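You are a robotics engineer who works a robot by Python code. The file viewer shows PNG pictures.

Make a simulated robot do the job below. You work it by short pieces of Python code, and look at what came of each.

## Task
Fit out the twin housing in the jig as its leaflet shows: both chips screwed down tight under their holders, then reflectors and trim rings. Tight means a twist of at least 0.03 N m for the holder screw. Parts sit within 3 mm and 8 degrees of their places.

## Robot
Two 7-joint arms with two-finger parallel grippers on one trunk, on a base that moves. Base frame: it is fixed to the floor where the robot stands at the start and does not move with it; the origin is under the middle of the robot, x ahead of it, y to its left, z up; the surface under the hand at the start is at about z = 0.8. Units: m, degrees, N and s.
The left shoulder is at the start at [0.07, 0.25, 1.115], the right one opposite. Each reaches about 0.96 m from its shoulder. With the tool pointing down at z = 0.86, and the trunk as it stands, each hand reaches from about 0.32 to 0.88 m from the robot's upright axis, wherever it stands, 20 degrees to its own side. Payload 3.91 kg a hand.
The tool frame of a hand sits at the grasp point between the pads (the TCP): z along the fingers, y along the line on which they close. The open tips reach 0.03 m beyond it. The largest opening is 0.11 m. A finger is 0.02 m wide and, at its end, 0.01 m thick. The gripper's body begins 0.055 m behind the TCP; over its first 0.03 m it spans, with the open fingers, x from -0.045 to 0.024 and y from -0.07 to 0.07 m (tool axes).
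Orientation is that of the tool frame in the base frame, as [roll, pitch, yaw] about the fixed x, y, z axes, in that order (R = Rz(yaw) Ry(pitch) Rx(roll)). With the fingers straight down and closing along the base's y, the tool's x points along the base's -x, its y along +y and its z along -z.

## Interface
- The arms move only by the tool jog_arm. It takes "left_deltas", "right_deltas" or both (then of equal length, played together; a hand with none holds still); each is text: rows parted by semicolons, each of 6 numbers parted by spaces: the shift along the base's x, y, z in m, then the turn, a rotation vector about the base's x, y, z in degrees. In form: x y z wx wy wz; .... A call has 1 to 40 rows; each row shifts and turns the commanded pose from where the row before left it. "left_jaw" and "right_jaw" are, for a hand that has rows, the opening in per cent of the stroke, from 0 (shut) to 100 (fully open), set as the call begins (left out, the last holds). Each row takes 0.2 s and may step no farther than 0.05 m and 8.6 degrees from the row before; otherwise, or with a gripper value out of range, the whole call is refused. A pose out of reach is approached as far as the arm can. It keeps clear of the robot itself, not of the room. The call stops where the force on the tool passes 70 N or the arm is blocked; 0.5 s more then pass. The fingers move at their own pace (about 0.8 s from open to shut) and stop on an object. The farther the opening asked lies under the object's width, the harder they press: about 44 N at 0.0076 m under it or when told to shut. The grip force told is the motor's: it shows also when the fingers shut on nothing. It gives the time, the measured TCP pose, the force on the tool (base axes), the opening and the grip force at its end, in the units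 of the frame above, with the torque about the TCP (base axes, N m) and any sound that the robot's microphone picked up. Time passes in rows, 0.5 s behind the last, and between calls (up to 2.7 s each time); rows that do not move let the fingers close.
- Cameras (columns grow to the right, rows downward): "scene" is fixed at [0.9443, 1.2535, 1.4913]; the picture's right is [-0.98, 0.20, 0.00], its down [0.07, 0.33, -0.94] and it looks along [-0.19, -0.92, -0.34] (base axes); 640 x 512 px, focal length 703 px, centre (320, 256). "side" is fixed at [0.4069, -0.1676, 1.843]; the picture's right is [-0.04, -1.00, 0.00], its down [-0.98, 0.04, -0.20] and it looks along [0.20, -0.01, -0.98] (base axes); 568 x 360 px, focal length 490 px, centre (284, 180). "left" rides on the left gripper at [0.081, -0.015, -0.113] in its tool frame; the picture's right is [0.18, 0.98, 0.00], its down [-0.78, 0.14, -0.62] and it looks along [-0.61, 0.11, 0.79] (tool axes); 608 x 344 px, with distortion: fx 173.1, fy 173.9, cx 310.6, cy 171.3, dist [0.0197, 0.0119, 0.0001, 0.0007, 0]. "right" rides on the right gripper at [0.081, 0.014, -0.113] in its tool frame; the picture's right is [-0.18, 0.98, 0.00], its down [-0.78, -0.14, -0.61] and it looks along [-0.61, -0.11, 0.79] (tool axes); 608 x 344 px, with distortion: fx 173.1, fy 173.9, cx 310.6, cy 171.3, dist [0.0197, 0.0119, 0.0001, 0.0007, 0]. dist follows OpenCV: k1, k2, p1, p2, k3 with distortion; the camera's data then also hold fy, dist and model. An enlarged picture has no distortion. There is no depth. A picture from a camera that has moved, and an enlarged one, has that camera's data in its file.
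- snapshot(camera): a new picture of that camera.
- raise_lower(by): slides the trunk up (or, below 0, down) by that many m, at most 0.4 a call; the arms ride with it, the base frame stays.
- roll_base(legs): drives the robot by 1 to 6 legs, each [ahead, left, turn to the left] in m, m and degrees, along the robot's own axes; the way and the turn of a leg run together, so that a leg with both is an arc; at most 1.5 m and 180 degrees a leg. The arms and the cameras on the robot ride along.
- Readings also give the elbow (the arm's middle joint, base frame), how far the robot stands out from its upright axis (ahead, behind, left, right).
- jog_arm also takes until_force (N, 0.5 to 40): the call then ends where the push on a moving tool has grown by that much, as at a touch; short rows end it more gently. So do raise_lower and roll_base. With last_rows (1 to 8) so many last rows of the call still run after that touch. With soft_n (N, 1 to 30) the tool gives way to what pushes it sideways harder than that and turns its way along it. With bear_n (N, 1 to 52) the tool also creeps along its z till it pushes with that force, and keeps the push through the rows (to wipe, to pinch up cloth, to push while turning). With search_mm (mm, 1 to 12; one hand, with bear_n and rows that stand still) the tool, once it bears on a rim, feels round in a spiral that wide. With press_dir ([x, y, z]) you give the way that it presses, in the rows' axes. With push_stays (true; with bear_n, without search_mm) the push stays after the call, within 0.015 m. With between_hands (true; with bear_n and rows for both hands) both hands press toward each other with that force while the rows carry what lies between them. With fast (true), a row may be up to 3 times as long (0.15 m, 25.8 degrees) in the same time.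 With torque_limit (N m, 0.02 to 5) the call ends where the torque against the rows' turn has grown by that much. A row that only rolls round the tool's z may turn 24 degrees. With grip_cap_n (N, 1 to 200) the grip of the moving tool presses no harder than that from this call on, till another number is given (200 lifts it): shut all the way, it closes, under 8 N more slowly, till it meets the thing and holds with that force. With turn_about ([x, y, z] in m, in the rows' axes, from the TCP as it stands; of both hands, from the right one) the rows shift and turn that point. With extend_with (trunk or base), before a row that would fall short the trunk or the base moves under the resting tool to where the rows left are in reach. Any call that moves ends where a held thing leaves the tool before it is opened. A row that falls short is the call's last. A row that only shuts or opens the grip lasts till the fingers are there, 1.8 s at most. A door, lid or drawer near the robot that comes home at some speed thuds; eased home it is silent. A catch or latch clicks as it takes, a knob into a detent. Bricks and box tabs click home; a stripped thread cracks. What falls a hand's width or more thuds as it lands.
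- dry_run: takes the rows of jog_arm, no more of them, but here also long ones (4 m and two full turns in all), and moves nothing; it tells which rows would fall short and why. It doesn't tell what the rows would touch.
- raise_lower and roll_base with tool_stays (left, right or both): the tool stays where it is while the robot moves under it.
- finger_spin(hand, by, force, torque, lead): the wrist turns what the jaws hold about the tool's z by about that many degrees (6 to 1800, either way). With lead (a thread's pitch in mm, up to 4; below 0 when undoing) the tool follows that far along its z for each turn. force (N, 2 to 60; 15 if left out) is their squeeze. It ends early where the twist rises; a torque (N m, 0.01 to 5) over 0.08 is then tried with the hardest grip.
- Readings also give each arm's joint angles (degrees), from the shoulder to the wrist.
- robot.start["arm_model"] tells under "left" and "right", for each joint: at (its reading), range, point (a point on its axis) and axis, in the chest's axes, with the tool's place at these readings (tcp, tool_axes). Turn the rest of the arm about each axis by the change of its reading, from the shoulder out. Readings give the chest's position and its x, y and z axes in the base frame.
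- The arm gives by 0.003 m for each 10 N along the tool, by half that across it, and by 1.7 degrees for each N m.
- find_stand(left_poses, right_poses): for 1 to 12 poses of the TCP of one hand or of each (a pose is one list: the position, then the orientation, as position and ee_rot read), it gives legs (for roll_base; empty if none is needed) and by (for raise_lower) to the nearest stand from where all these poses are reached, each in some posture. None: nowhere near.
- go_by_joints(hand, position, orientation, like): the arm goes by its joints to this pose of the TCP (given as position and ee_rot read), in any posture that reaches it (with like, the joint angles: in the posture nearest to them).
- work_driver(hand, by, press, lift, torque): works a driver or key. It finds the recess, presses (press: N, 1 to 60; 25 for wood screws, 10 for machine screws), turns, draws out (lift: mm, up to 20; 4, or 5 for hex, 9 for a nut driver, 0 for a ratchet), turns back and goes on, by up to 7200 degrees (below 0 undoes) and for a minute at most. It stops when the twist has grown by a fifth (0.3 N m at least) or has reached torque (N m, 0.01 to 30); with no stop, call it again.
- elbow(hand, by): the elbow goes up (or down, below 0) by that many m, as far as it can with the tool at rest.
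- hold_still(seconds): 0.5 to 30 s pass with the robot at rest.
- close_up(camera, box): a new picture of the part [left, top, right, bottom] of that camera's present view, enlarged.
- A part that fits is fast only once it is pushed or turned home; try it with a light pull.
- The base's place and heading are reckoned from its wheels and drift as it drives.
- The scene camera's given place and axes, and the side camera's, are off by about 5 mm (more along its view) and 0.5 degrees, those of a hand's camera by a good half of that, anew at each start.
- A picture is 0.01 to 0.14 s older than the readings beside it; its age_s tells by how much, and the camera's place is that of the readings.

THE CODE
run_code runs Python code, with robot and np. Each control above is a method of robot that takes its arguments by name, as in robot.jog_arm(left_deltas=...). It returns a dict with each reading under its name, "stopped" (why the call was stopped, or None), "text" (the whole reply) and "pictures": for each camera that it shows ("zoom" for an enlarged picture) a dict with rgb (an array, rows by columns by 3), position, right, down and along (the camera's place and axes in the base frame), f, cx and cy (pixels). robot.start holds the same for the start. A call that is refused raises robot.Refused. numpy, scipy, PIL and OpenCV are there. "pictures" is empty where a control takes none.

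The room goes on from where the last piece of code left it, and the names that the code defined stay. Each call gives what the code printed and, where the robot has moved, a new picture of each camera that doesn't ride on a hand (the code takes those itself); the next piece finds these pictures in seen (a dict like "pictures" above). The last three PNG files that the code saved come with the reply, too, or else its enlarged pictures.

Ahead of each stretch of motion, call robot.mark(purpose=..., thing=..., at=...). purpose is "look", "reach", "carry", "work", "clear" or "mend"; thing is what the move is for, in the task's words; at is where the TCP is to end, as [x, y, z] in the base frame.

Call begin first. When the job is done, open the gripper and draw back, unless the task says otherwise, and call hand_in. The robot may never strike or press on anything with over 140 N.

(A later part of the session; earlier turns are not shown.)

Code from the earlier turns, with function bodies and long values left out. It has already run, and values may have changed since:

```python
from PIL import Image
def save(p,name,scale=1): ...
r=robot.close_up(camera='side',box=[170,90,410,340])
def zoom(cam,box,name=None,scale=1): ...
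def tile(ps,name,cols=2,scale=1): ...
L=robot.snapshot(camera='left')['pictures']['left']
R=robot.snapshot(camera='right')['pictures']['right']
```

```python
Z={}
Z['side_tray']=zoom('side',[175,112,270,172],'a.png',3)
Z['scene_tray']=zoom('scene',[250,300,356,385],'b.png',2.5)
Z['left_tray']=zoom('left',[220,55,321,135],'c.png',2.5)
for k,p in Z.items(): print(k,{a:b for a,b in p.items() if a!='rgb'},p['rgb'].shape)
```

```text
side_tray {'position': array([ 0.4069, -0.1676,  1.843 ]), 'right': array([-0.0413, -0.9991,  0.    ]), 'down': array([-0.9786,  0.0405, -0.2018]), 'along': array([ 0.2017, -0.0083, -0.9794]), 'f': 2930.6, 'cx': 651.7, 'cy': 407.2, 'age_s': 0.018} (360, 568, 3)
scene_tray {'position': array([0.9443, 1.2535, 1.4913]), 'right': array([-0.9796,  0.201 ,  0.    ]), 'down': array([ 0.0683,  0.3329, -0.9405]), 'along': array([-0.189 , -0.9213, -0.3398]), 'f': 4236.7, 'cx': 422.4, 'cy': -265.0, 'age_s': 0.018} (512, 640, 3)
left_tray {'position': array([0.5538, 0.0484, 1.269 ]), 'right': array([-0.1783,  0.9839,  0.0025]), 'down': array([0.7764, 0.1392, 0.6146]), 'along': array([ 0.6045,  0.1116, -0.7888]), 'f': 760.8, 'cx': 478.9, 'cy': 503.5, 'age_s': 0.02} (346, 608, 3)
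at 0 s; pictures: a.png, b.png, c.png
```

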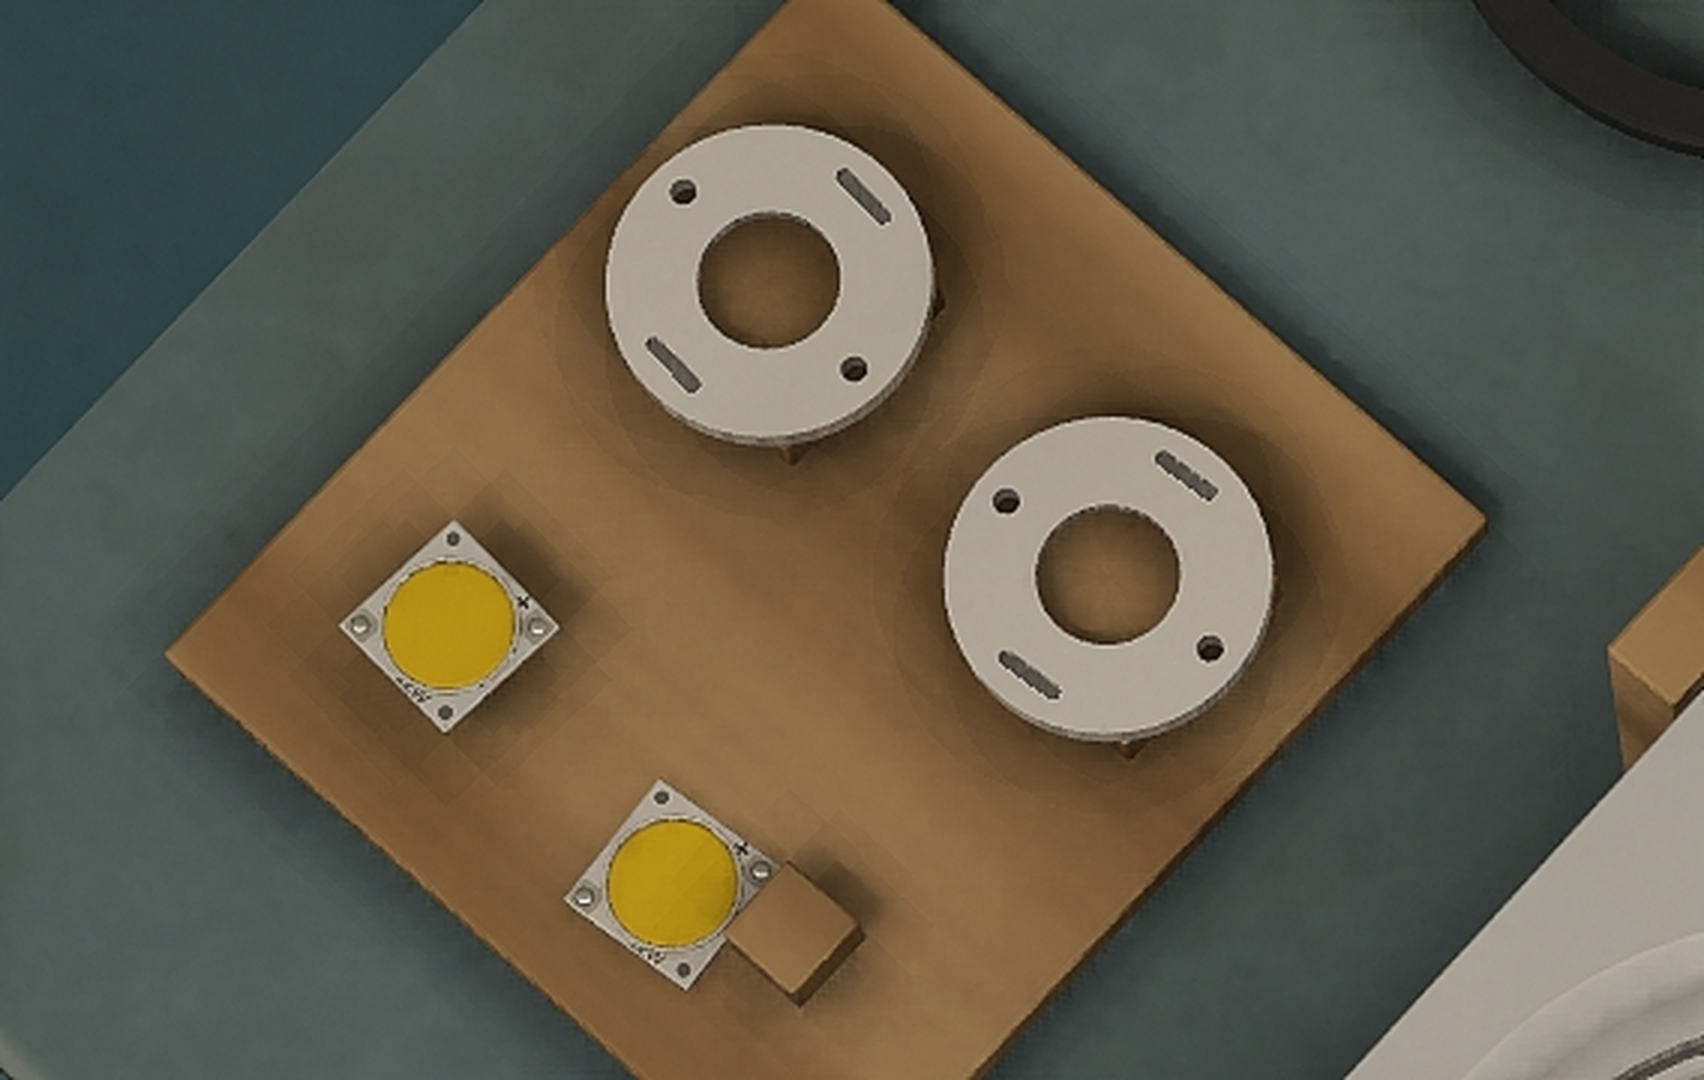

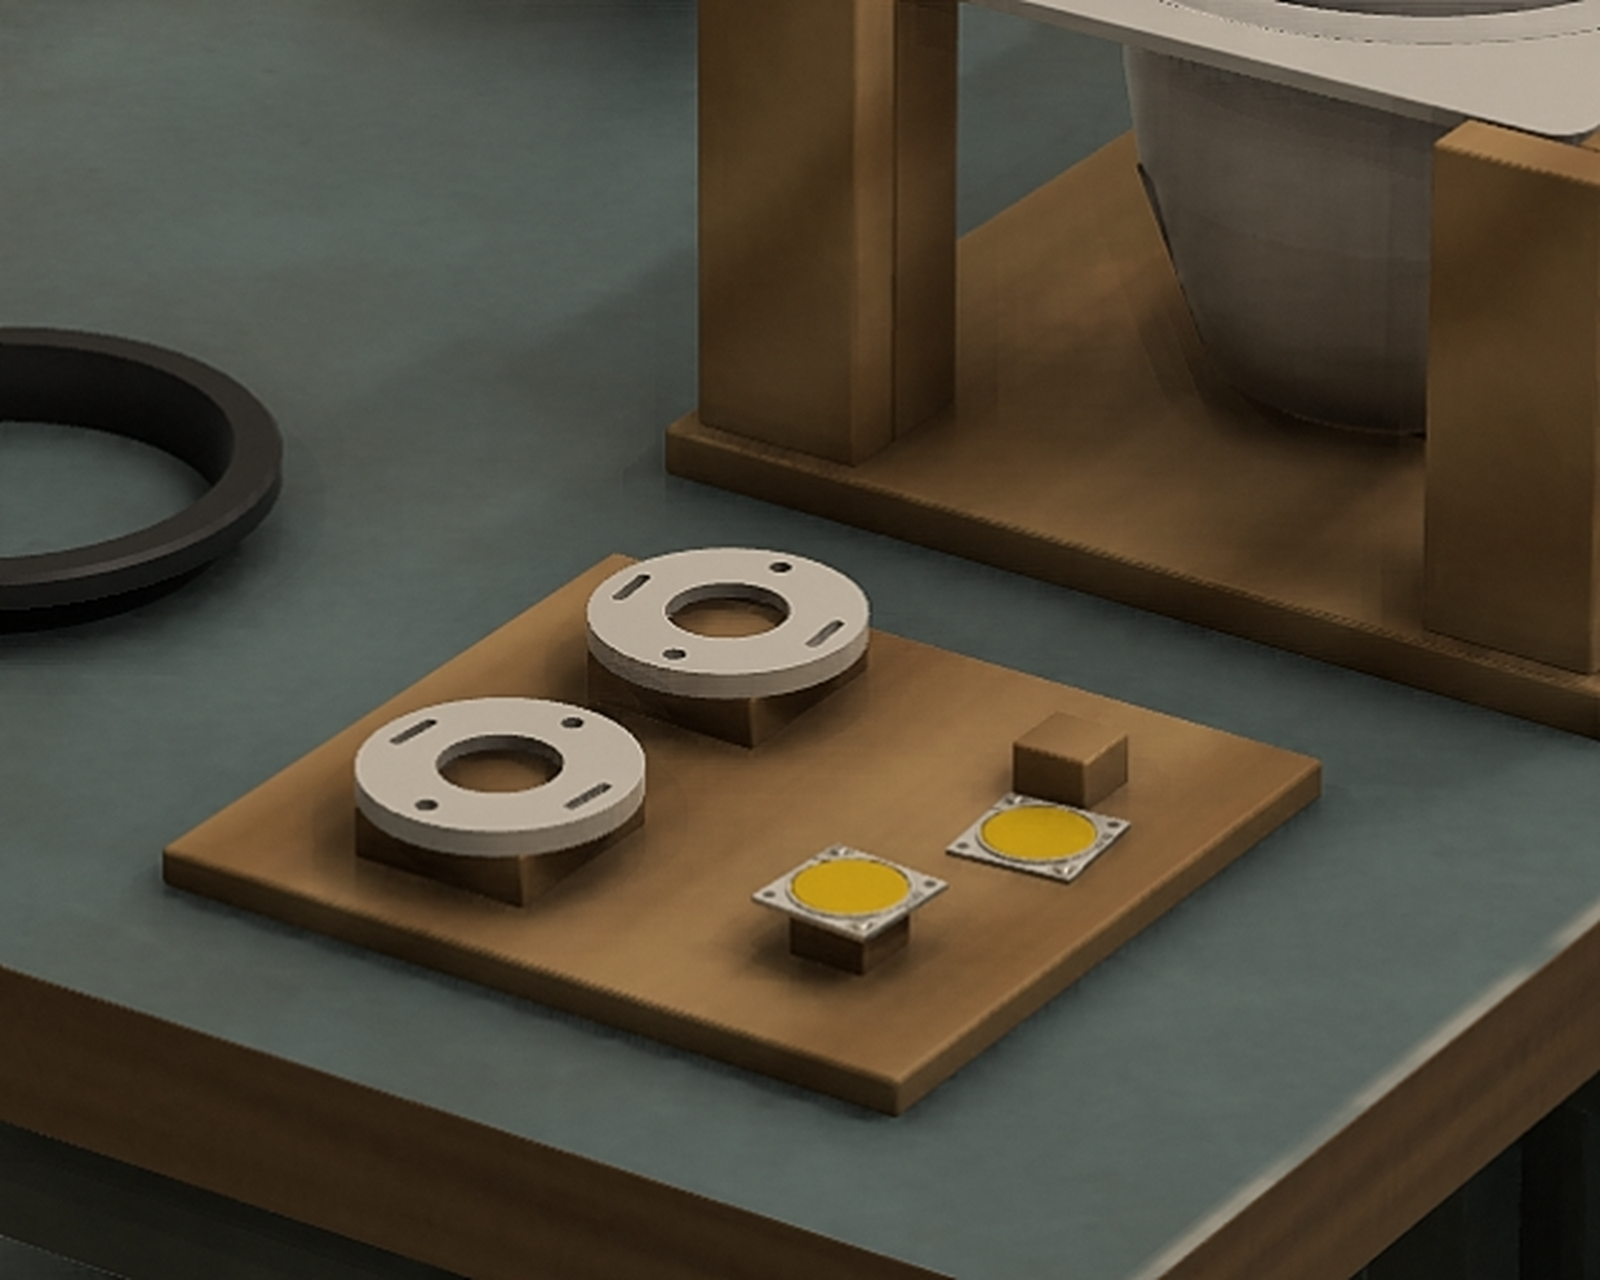

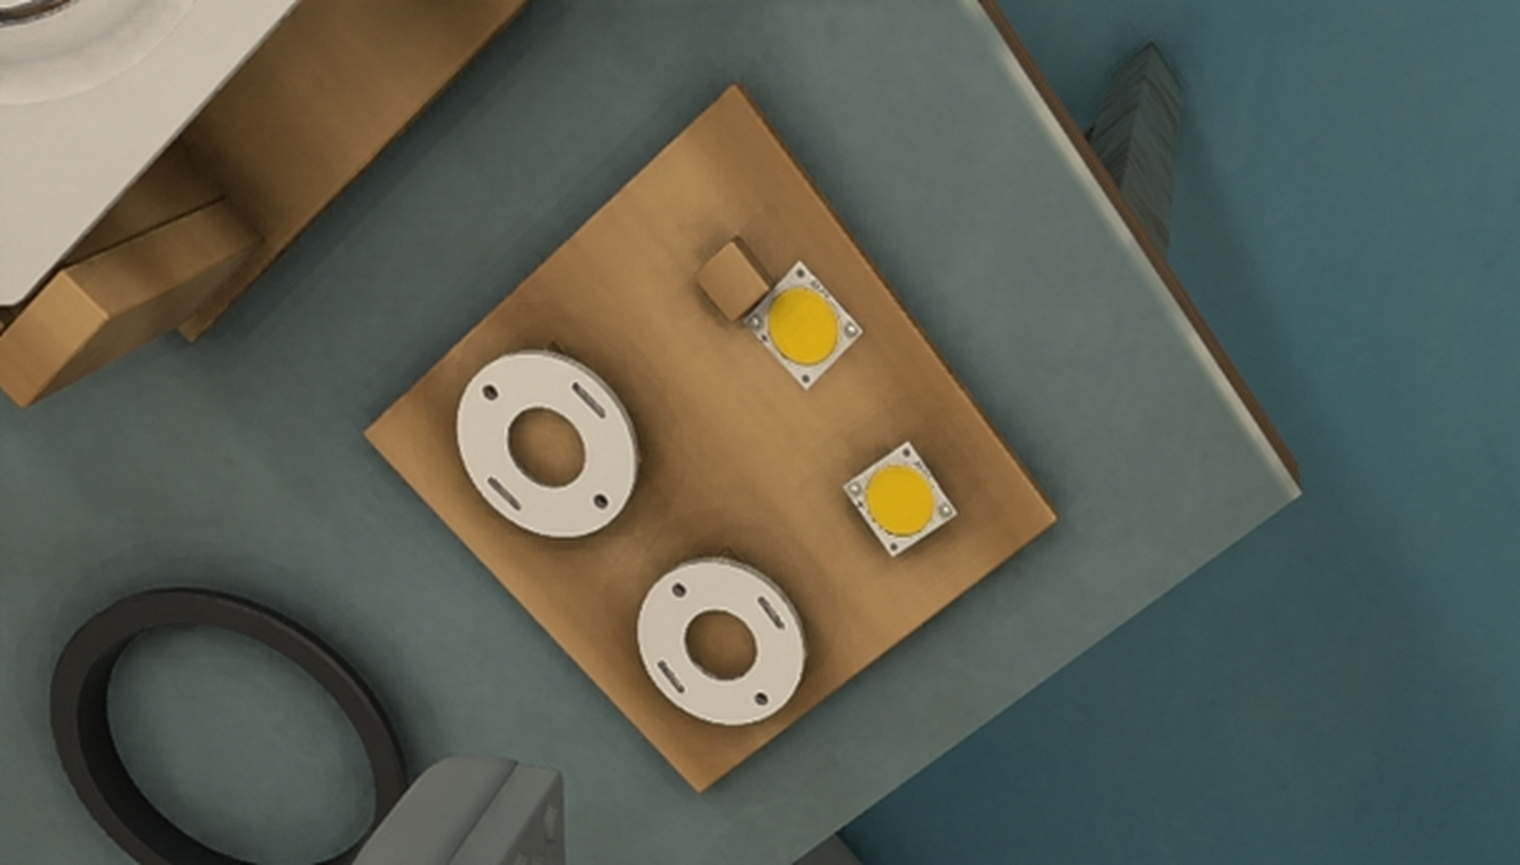

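```python
Z['side_c1']=zoom('side',[230,160,325,220],'a.png',3)
Z['side_c2']=zoom('side',[280,203,375,263],'b.png',3)
Z['left_c1']=zoom('left',[130,0,231,57],'c.png',2.5)
```

```text
at 0 s; pictures: a.png, b.png, c.png
```

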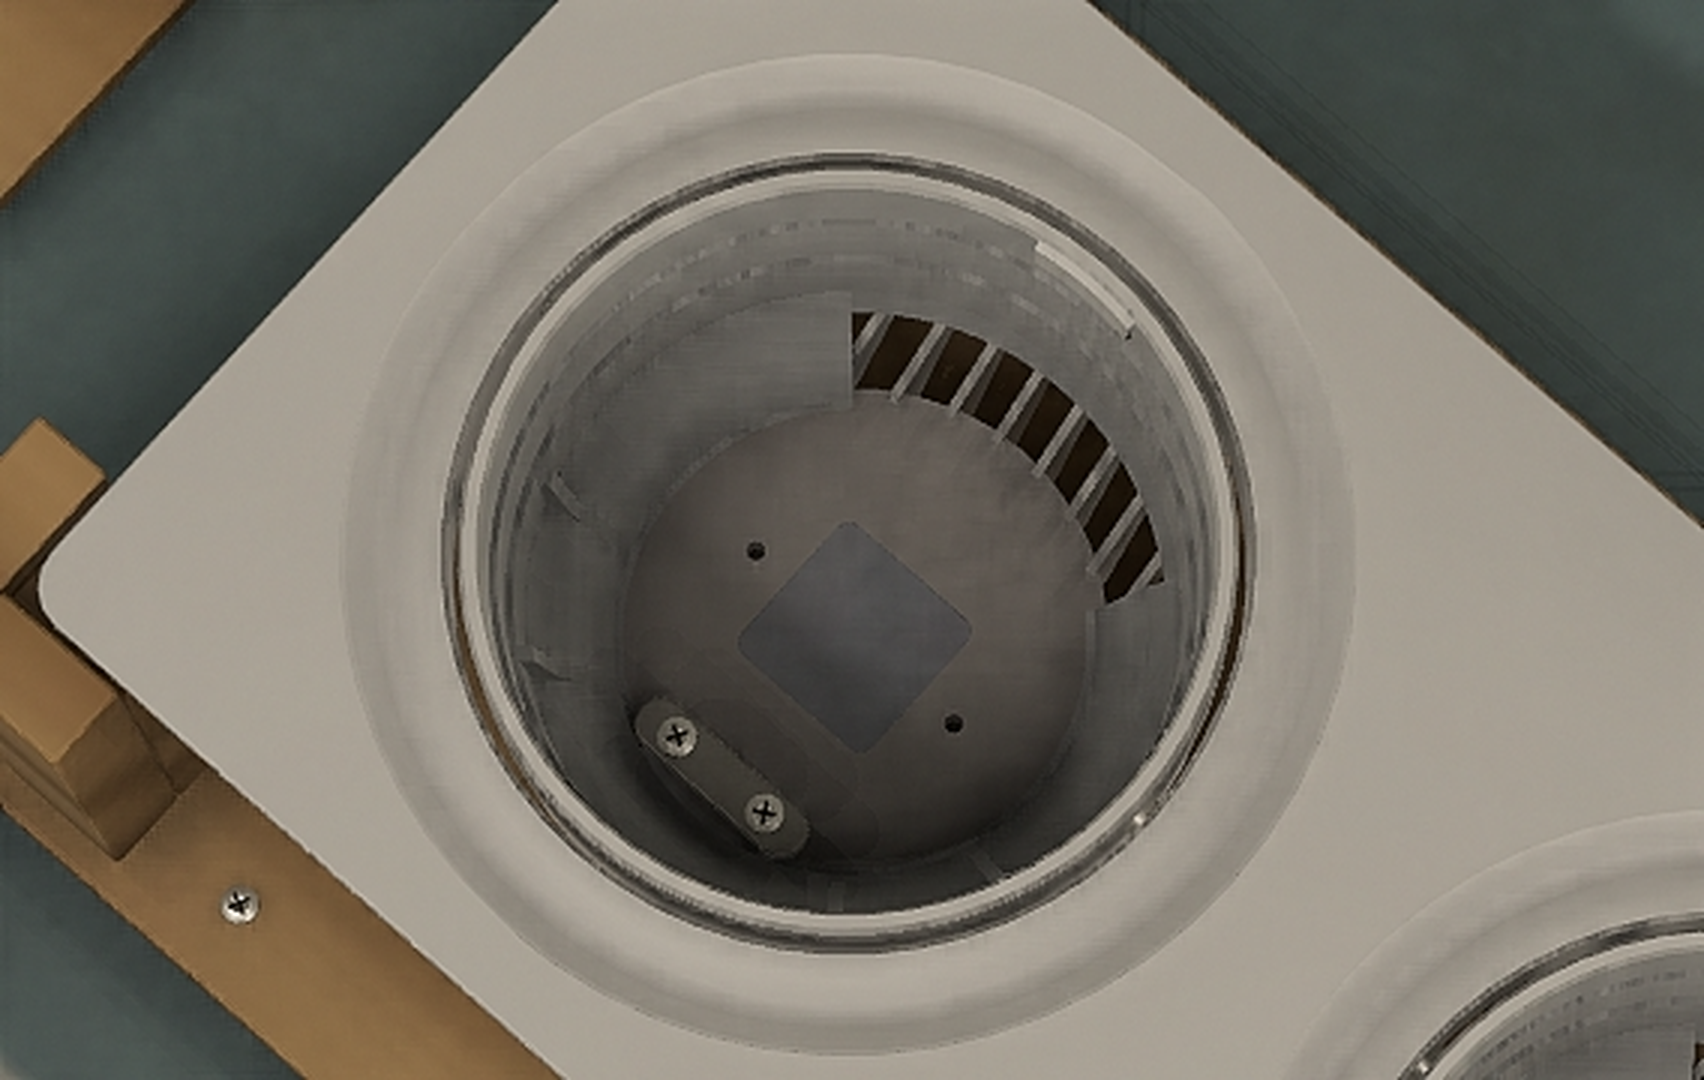

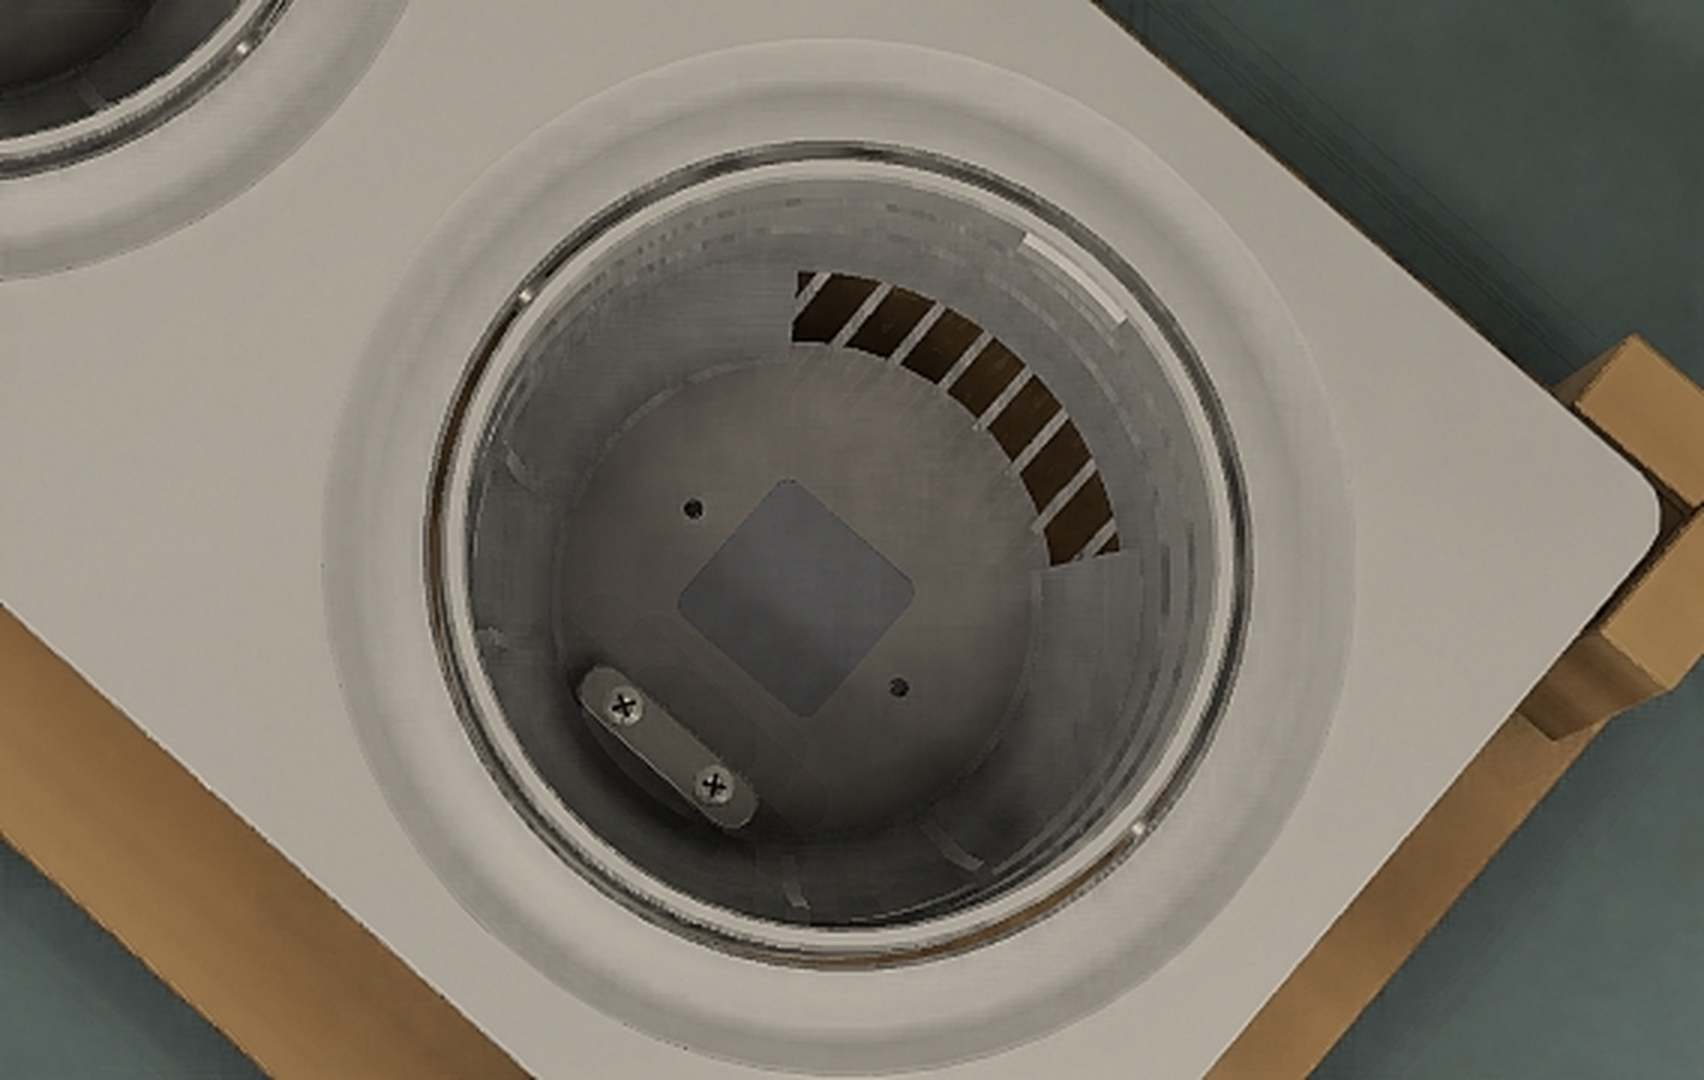

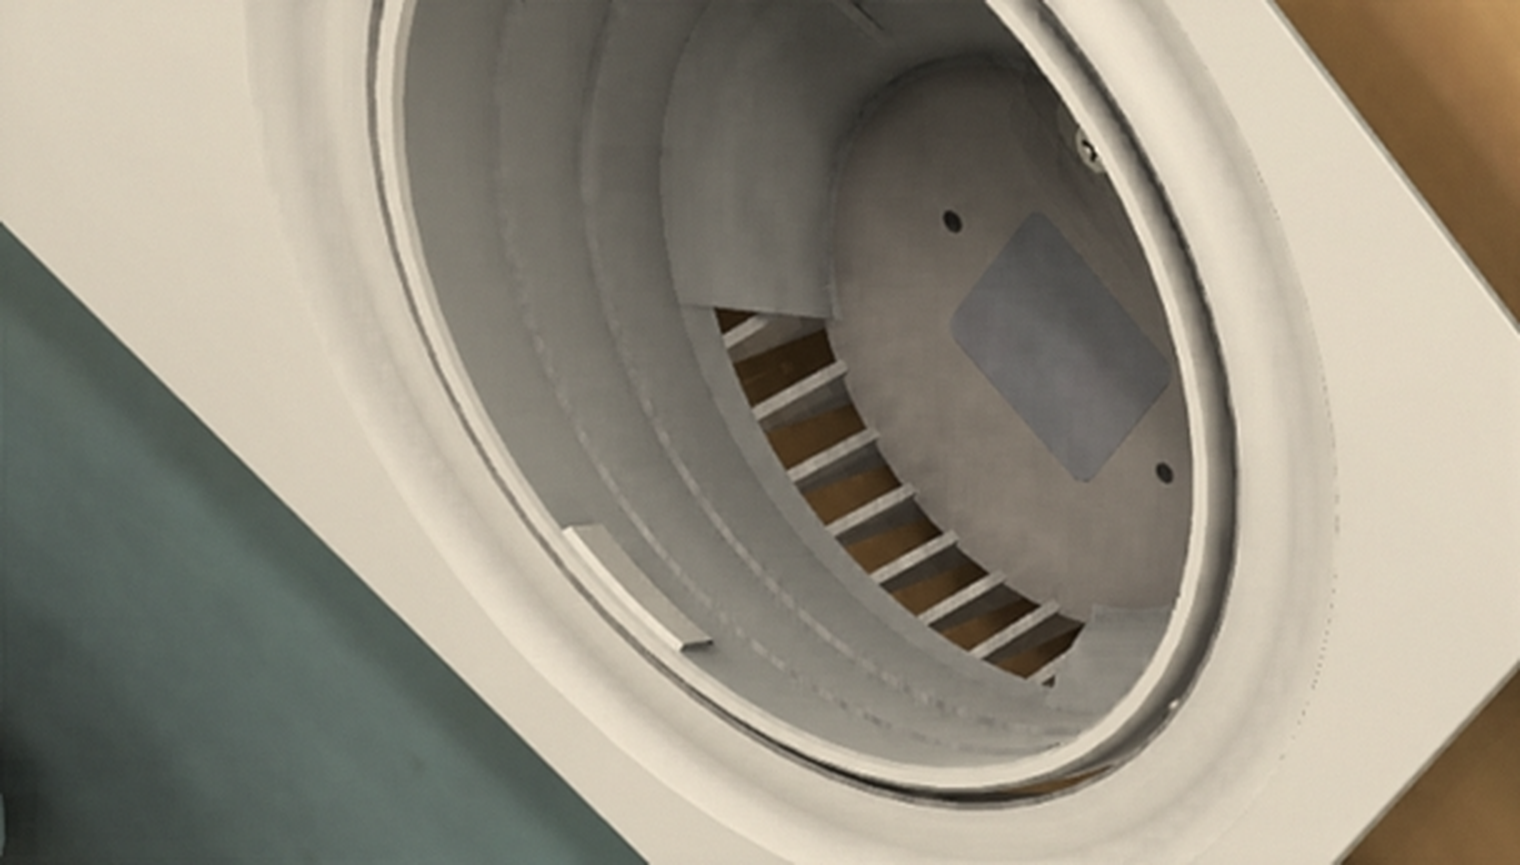

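```python
Z['right_h']=zoom('right',[335,45,485,170],'a.png',2.5)
Z['scene_h']=zoom('scene',[302,250,408,335],'b.png',2.5)
Z['scene_g']=zoom('scene',[295,145,401,230],'c.png',2.5)
```

```text
at 0 s; pictures: a.png, b.png, c.png
```

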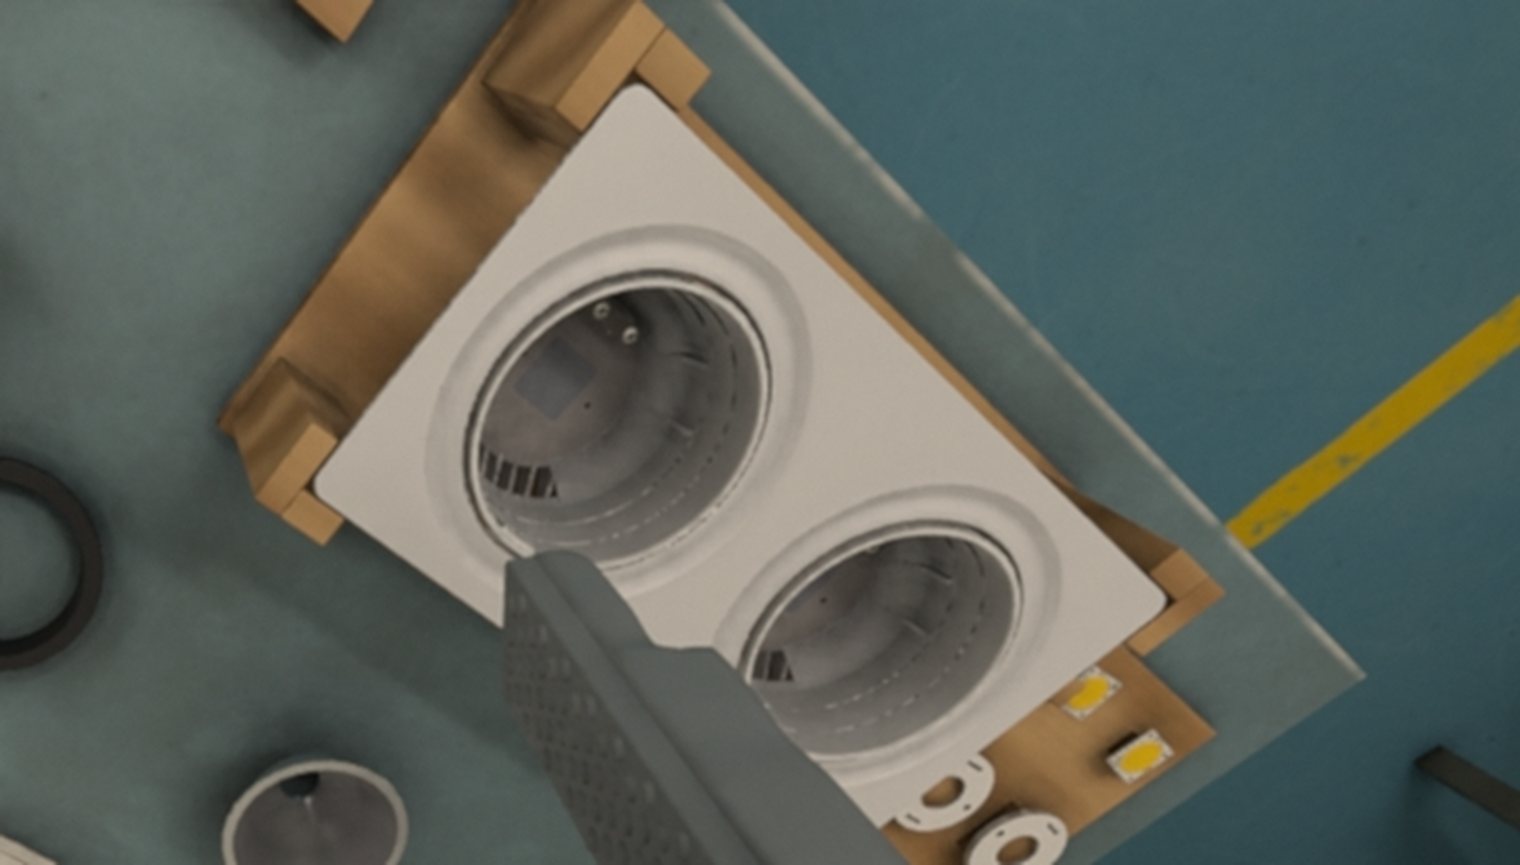

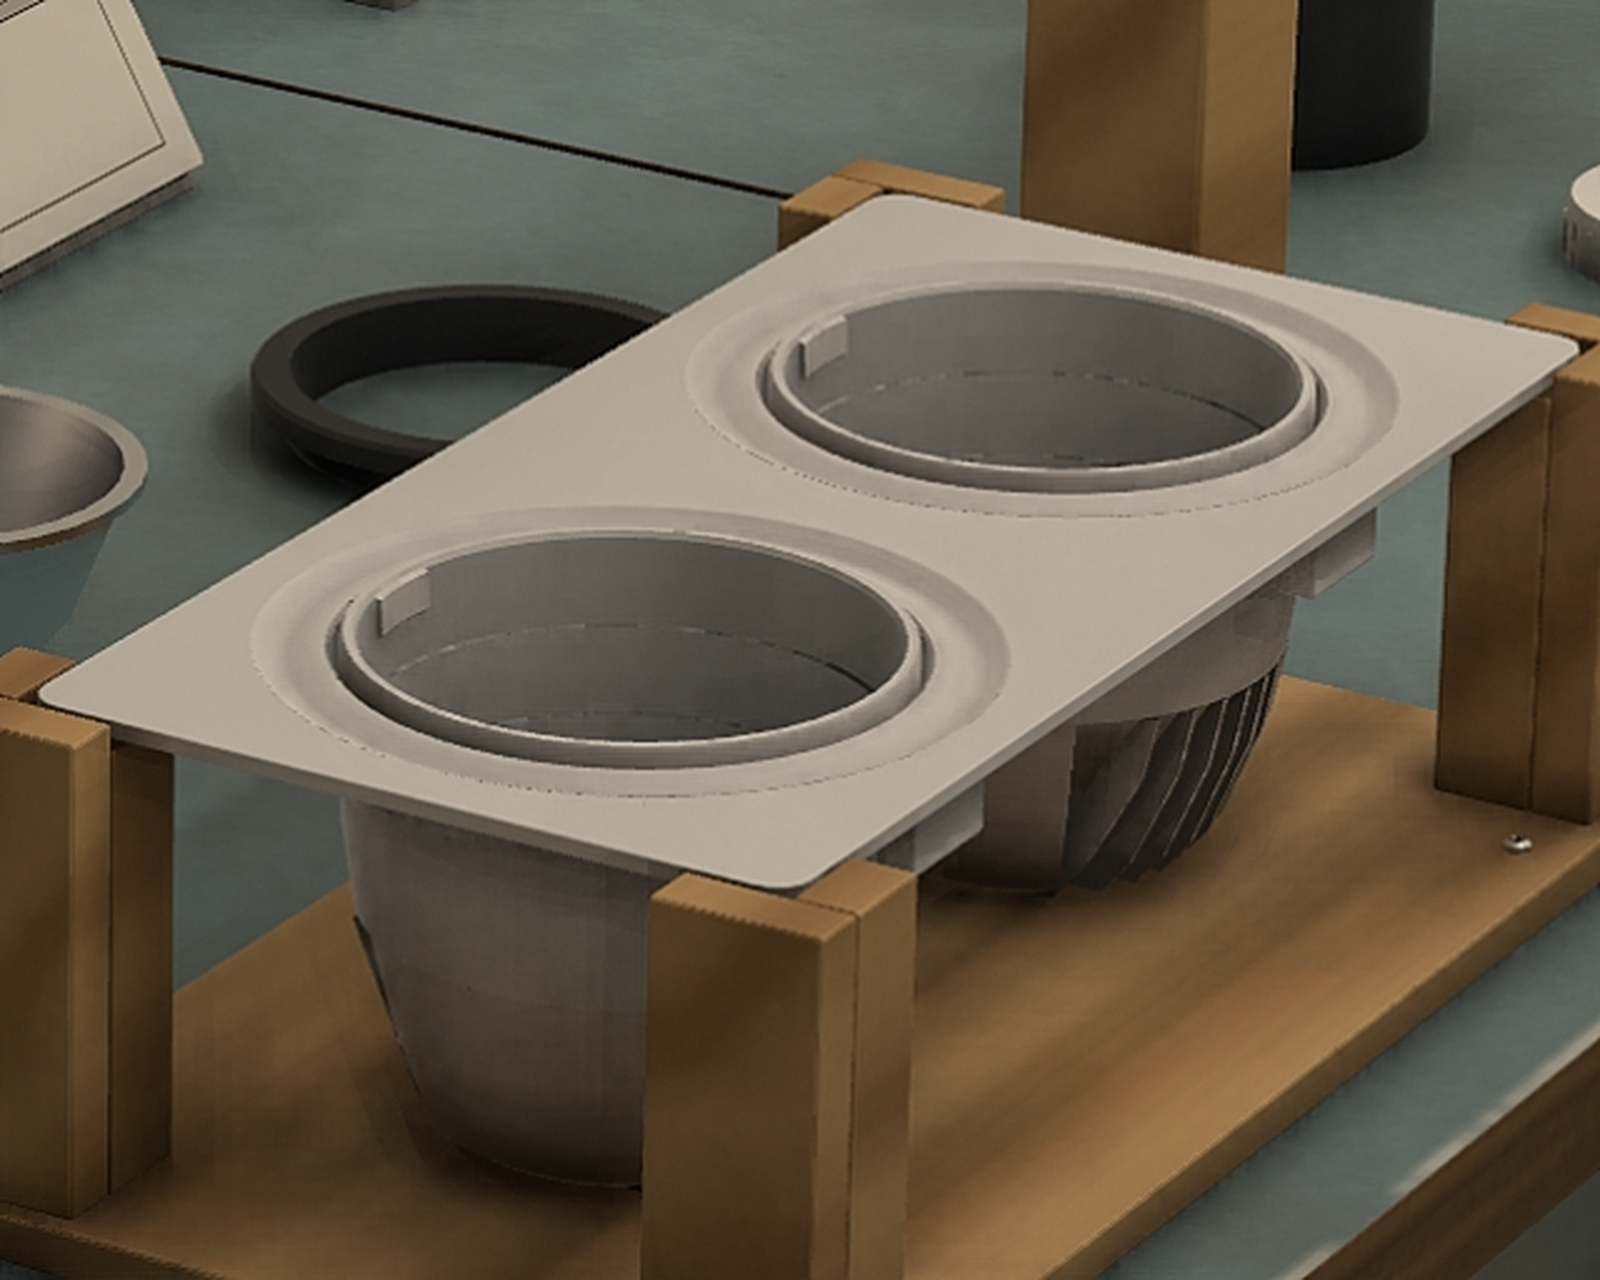

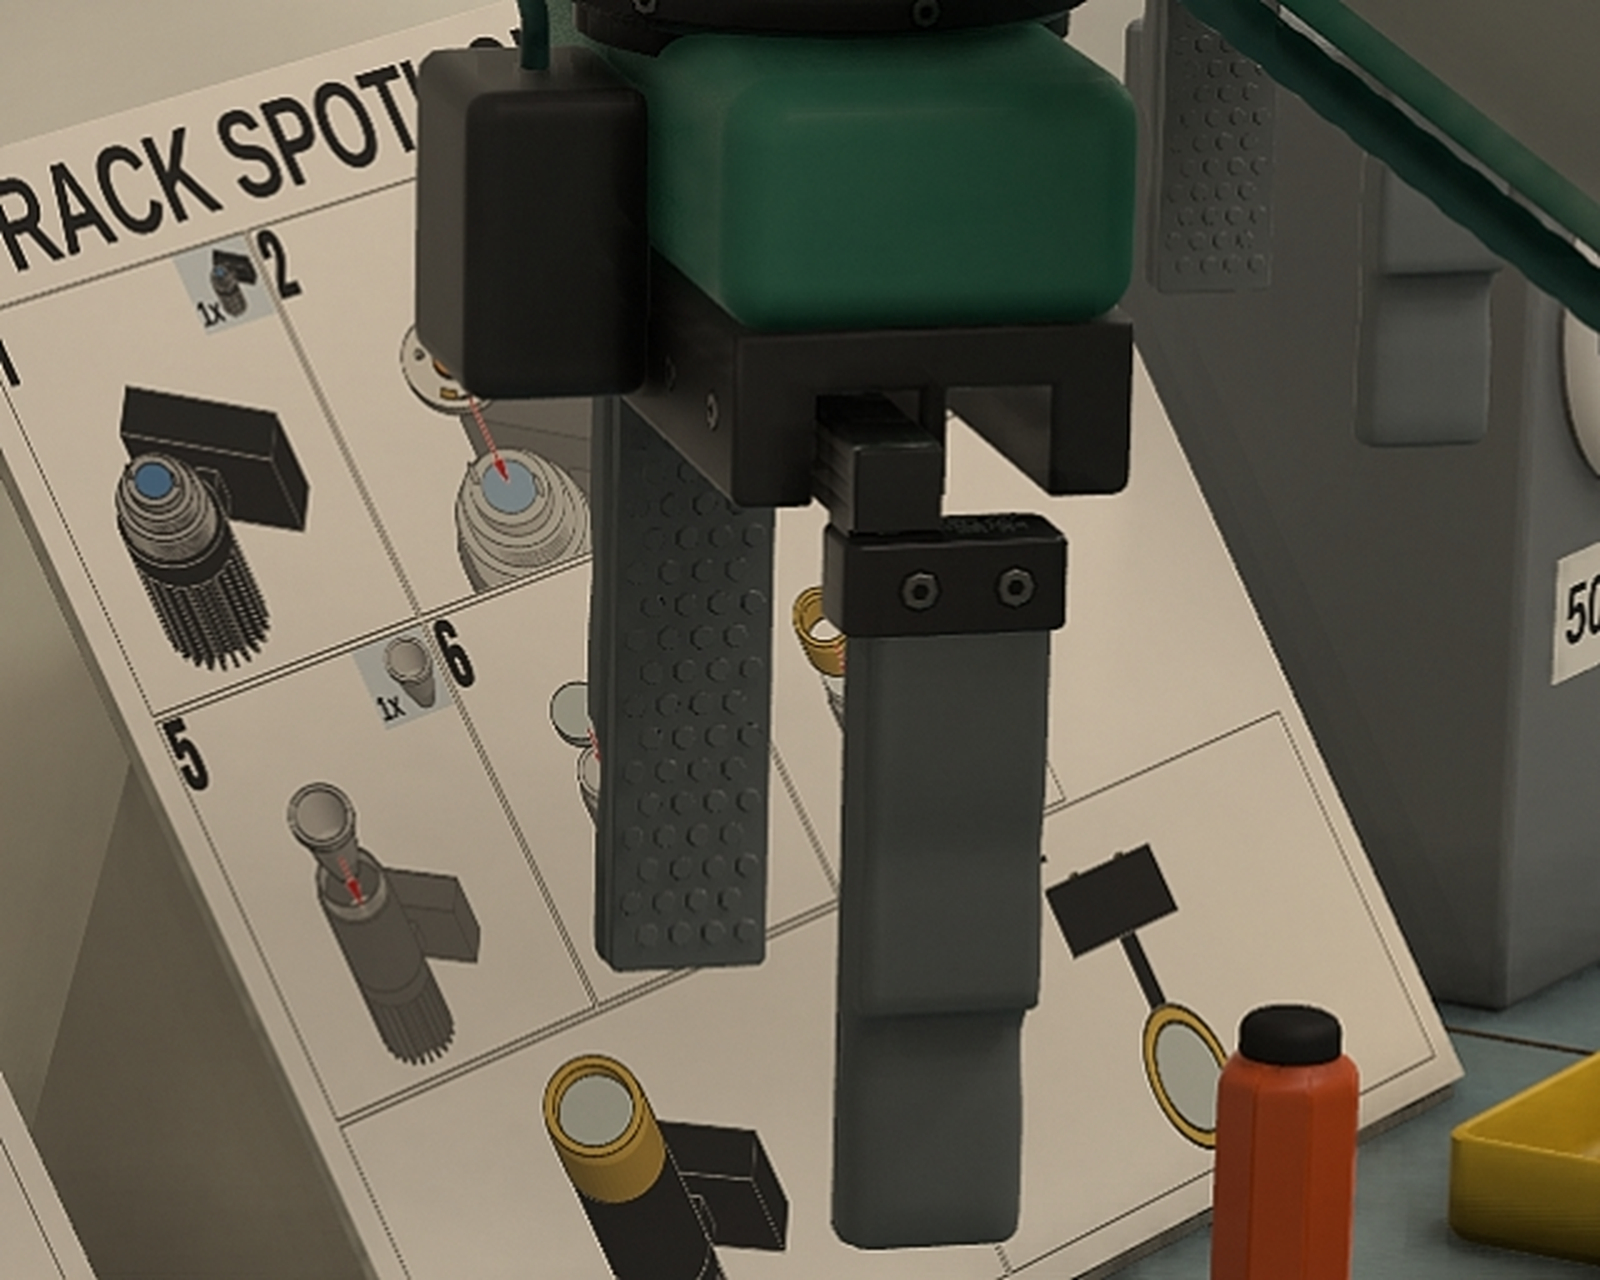

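```python
from scipy.spatial.transform import Rotation as Rot
from scipy.optimize import least_squares
import cv2
np.set_printoptions(precision=4,suppress=True,linewidth=160)
CORR={c:np.zeros(6) for c in ['scene','side','left','right']}
def camname(key): return key.split('_')[0]
def pose(key,corr=None):
    p=Z[key]; c=(corr or CORR)[camname(key)]
    R=np.array([p['right'],p['down'],p['along']],float).T
    U,_,V=np.linalg.svd(R); R=U@V
    return np.array(p['position'])+R@c[:3], R@Rot.from_rotvec(c[3:]).as_matrix()
def proj(key,X,corr=None):
    p=Z[key]; t,R=pose(key,corr); x=(np.atleast_2d(X)-t)@R
    a=x[:,0]/x[:,2]; b=x[:,1]/x[:,2]
    if 'dist' in p:
        k1,k2,p1,p2,k3=p['dist']; r2=a*a+b*b; g=1+k1*r2+k2*r2*r2+k3*r2**3
        a,b=a*g+2*p1*a*b+p2*(r2+2*a*a), b*g+p1*(r2+2*b*b)+2*p2*a*b
    o=np.c_[p['f']*a+p['cx'],p.get('fy',p['f'])*b+p['cy']]
    return o if np.ndim(X)>1 else o[0]
def ray(key,uv,corr=None):
    p=Z[key]; t,R=pose(key,corr)
    if 'dist' in p:
        K=np.array([[p['f'],0,p['cx']],[0,p['fy'],p['cy']],[0,0,1]]); a,b=cv2.undistortPoints(np.array([[uv]],float),K,np.array(p['dist']))[0,0]
    else: a,b=(uv[0]-p['cx'])/p['f'],(uv[1]-p['cy'])/p.get('fy',p['f'])
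    d=R@np.array([a,b,1.]); return t,d/np.linalg.norm(d)
def onz(key,uv,z,s=1):
    t,d=ray(key,np.array(uv,float)/s); return t+d*(z-t[2])/d[2]
def tri(lst):
    A=np.zeros((3,3));b=np.zeros(3)
    for key,uv in lst:
        t,d=ray(key,uv); M=np.eye(3)-np.outer(d,d); A+=M; b+=M@t
    return np.linalg.solve(A,b)
OBS={}
def add(key,s,sig=0.6,**pts):
    for n,uv in pts.items(): OBS[(key,n)]=(np.array(uv,float)/s,sig)
add('side_tray',3,hA1=(683,191),hA2=(854,369),hB1=(1006,501),hB2=(1210,648),k1a=(453,539),k1b=(445,712),k2a=(661,797),k2b=(683,971),tL=(165,654),tR=(1486,519),pa=(790,864),pb=(861,925),pc=(794,993),pd=(725,932),k1=(449,625),k2=(673,883))
add('scene_tray',2.5,hA1=(426,805),hA2=(572,722),hB1=(674,654),hB2=(780,567),k1a=(768,893),k1b=(931,884),k2a=(963,846),k2b=(1113,824),tL=(899,1082),tR=(614,554),tT=(163,852),tB=(1321,764),pa=(1014,744),pb=(1060,711),pc=(1127,732),pd=(1083,763),k1=(850,886),k2=(1038,832))
add('left_tray',2.5,hA1=(761,698),hA2=(679,590),hB1=(601,500),hB2=(490,391),k1a=(894,546),k1b=(906,453),k2a=(806,379),k2b=(800,273),tL=(1056,517),tR=(364,433),tT=(701,793),tB=(736,85),tc=(1301,492),k1=(900,500),k2=(803,326))
add('right_h',2.5,k2=(1091,693),k1=(1141,755),tL=(1215,735),c2h1=(587,405),c2s1=(630,335),c2s2=(602,311),c1h2=(824,600),tc=(1365,677))
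add('left_c1',2.5,c1h1=(1164,472),c1h2=(952,221))
add('side_c1',3,c1h1=(756,550),c1h2=(954,723),js1=(239,904))
add('side_c2',3,c2h1=(693,508),c2h2=(899,687),c2s1=(624,706),c2s2=(714,786))
# jig posts
add('side_c2',3,sig=1,q1=(1633,335),q2=(1575,400),q3=(1670,690),q4=(1600,631))
add('scene_h',2.5,sig=1,q1=(779,202),q3=(1003,190))
add('right_h',2.5,sig=1,q1=(325,545),q3=(308,422),q5=(1224,593),q6=(640,0))
add('scene_h',2.5,sig=1,q5=(823,940))
P={}
def BA(extra=None,verbose=True):
    global CORR
    cnt={}
    for (k,n) in OBS: cnt.setdefault(n,[]).append(k)
    names=[n for n in cnt if len(set(tuple(np.round(Z[k]['position'],3)) for k in cnt[n]))>1]
    cams=list(CORR)
    x0=np.concatenate([CORR[c] for c in cams]+[tri([(k,OBS[(k,n)][0]) for k in cnt[n]]) for n in names])
    bykey={}
    for (k,n),(uv,s) in OBS.items():
        if n in names: bykey.setdefault(k,[]).append((names.index(n),uv,s))
    def unpack(x): return {c:x[6*i:6*i+6] for i,c in enumerate(cams)}, x[24:].reshape(-1,3)
    def res(x):
        corr,X=unpack(x); r=[]
        for k,l in bykey.items():
            r.append(((proj(k,X[[i for i,_,_ in l]],corr)-np.array([u for _,u,_ in l]))/np.array([s for _,_,s in l])[:,None]).ravel())
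        for c in cams:
            f=1 if c in('scene','side') else 0.55
            r.append(corr[c]/(f*np.array([.003,.003,.006,.005,.005,.005])))
        if extra: r.append(extra(corr,dict(zip(names,X))))
        return np.concatenate(r)
    s=least_squares(res,x0,x_scale=0.001,loss='soft_l1',f_scale=2)
    corr,X=unpack(s.x); CORR.update({c:corr[c].copy() for c in cams}); P.update(dict(zip(names,X)))
    if verbose:
        for c in cams: print(c,CORR[c][:3]*1000,np.degrees(CORR[c][3:]))
        for k,l in bykey.items():
            e=proj(k,X[[i for i,_,_ in l]])-np.array([u for _,u,_ in l]); print(k,'rms',np.sqrt((e**2).mean()).round(2),[(names[l[j][0]],e[j].round(1)) for j in range(len(l)) if np.abs(e[j]).max()>2*l[j][2]])
    return s
def lev(corr,X):
    r=[]
    for g in (['hA1','hA2','hB1','hB2'],['tL','tR','tT','tB'],['c1h1','c1h2','c2h1'],['q1','q3','q5']):
        z=np.array([X[n][2] for n in g]); r+=list((z-z.mean())/0.0003)
    return np.array(r)
s=BA(lev)
for n in P: print(n,P[n])
```

```text
scene [0.7179 1.7447 0.1447] [ 0.1673  0.5154 -0.4335]
side [-1.0705  0.2071  1.6724] [-0.0213  0.0851  0.1362]
left [-1.6538  2.585  -0.0731] [-0.0874 -0.0754 -0.2247]
right [ 0.3534 -2.0714 -2.3268] [ 0.1718  0.1095 -0.0683]
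side_tray rms 0.17 []
scene_tray rms 0.18 []
left_tray rms 0.19 []
right_h rms 5.52 [('k1', array([0.3, 1.3])), ('c1h2', array([-19.9, -16.3]))]
left_c1 rms 0.13 []
side_c1 rms 0.37 []
side_c2 rms 0.2 []
scene_h rms 0.37 []
hA1 [ 0.7537 -0.0271  0.8133]
hA2 [ 0.7301 -0.0475  0.8134]
hB1 [ 0.7126 -0.0656  0.8133]
hB2 [ 0.693  -0.0899  0.8133]
k1a [0.7116 0.0019 0.8108]
k1b [0.6897 0.0031 0.8107]
k2a [ 0.6801 -0.0217  0.8026]
k2b [ 0.6583 -0.0242  0.8026]
tL [0.7011 0.0388 0.8011]
tR [ 0.7114 -0.1232  0.8008]
pa [ 0.6695 -0.0381  0.8089]
pb [ 0.6613 -0.0465  0.8091]
pc [ 0.6534 -0.0383  0.8091]
pd [ 0.6613 -0.0302  0.8092]
k1 [0.7005 0.0025 0.811 ]
k2 [ 0.6691 -0.023   0.803 ]
tT [ 0.7879 -0.0436  0.801 ]
tB [ 0.6251 -0.0398  0.8008]
tc [0.6867 0.0961 0.7941]
c2h1 [ 0.5045 -0.2438  0.8238]
c2s1 [ 0.4819 -0.2342  0.8281]
c2s2 [ 0.4723 -0.2439  0.8287]
c1h2 [ 0.573  -0.1728  0.8241]
c1h1 [ 0.5945 -0.1506  0.8238]
q1 [ 0.5137 -0.3437  0.879 ]
q3 [ 0.4748 -0.3449  0.8787]
q5 [ 0.5821 -0.0546  0.879 ]
at 0 s; pictures: none, as the robot has not moved
```

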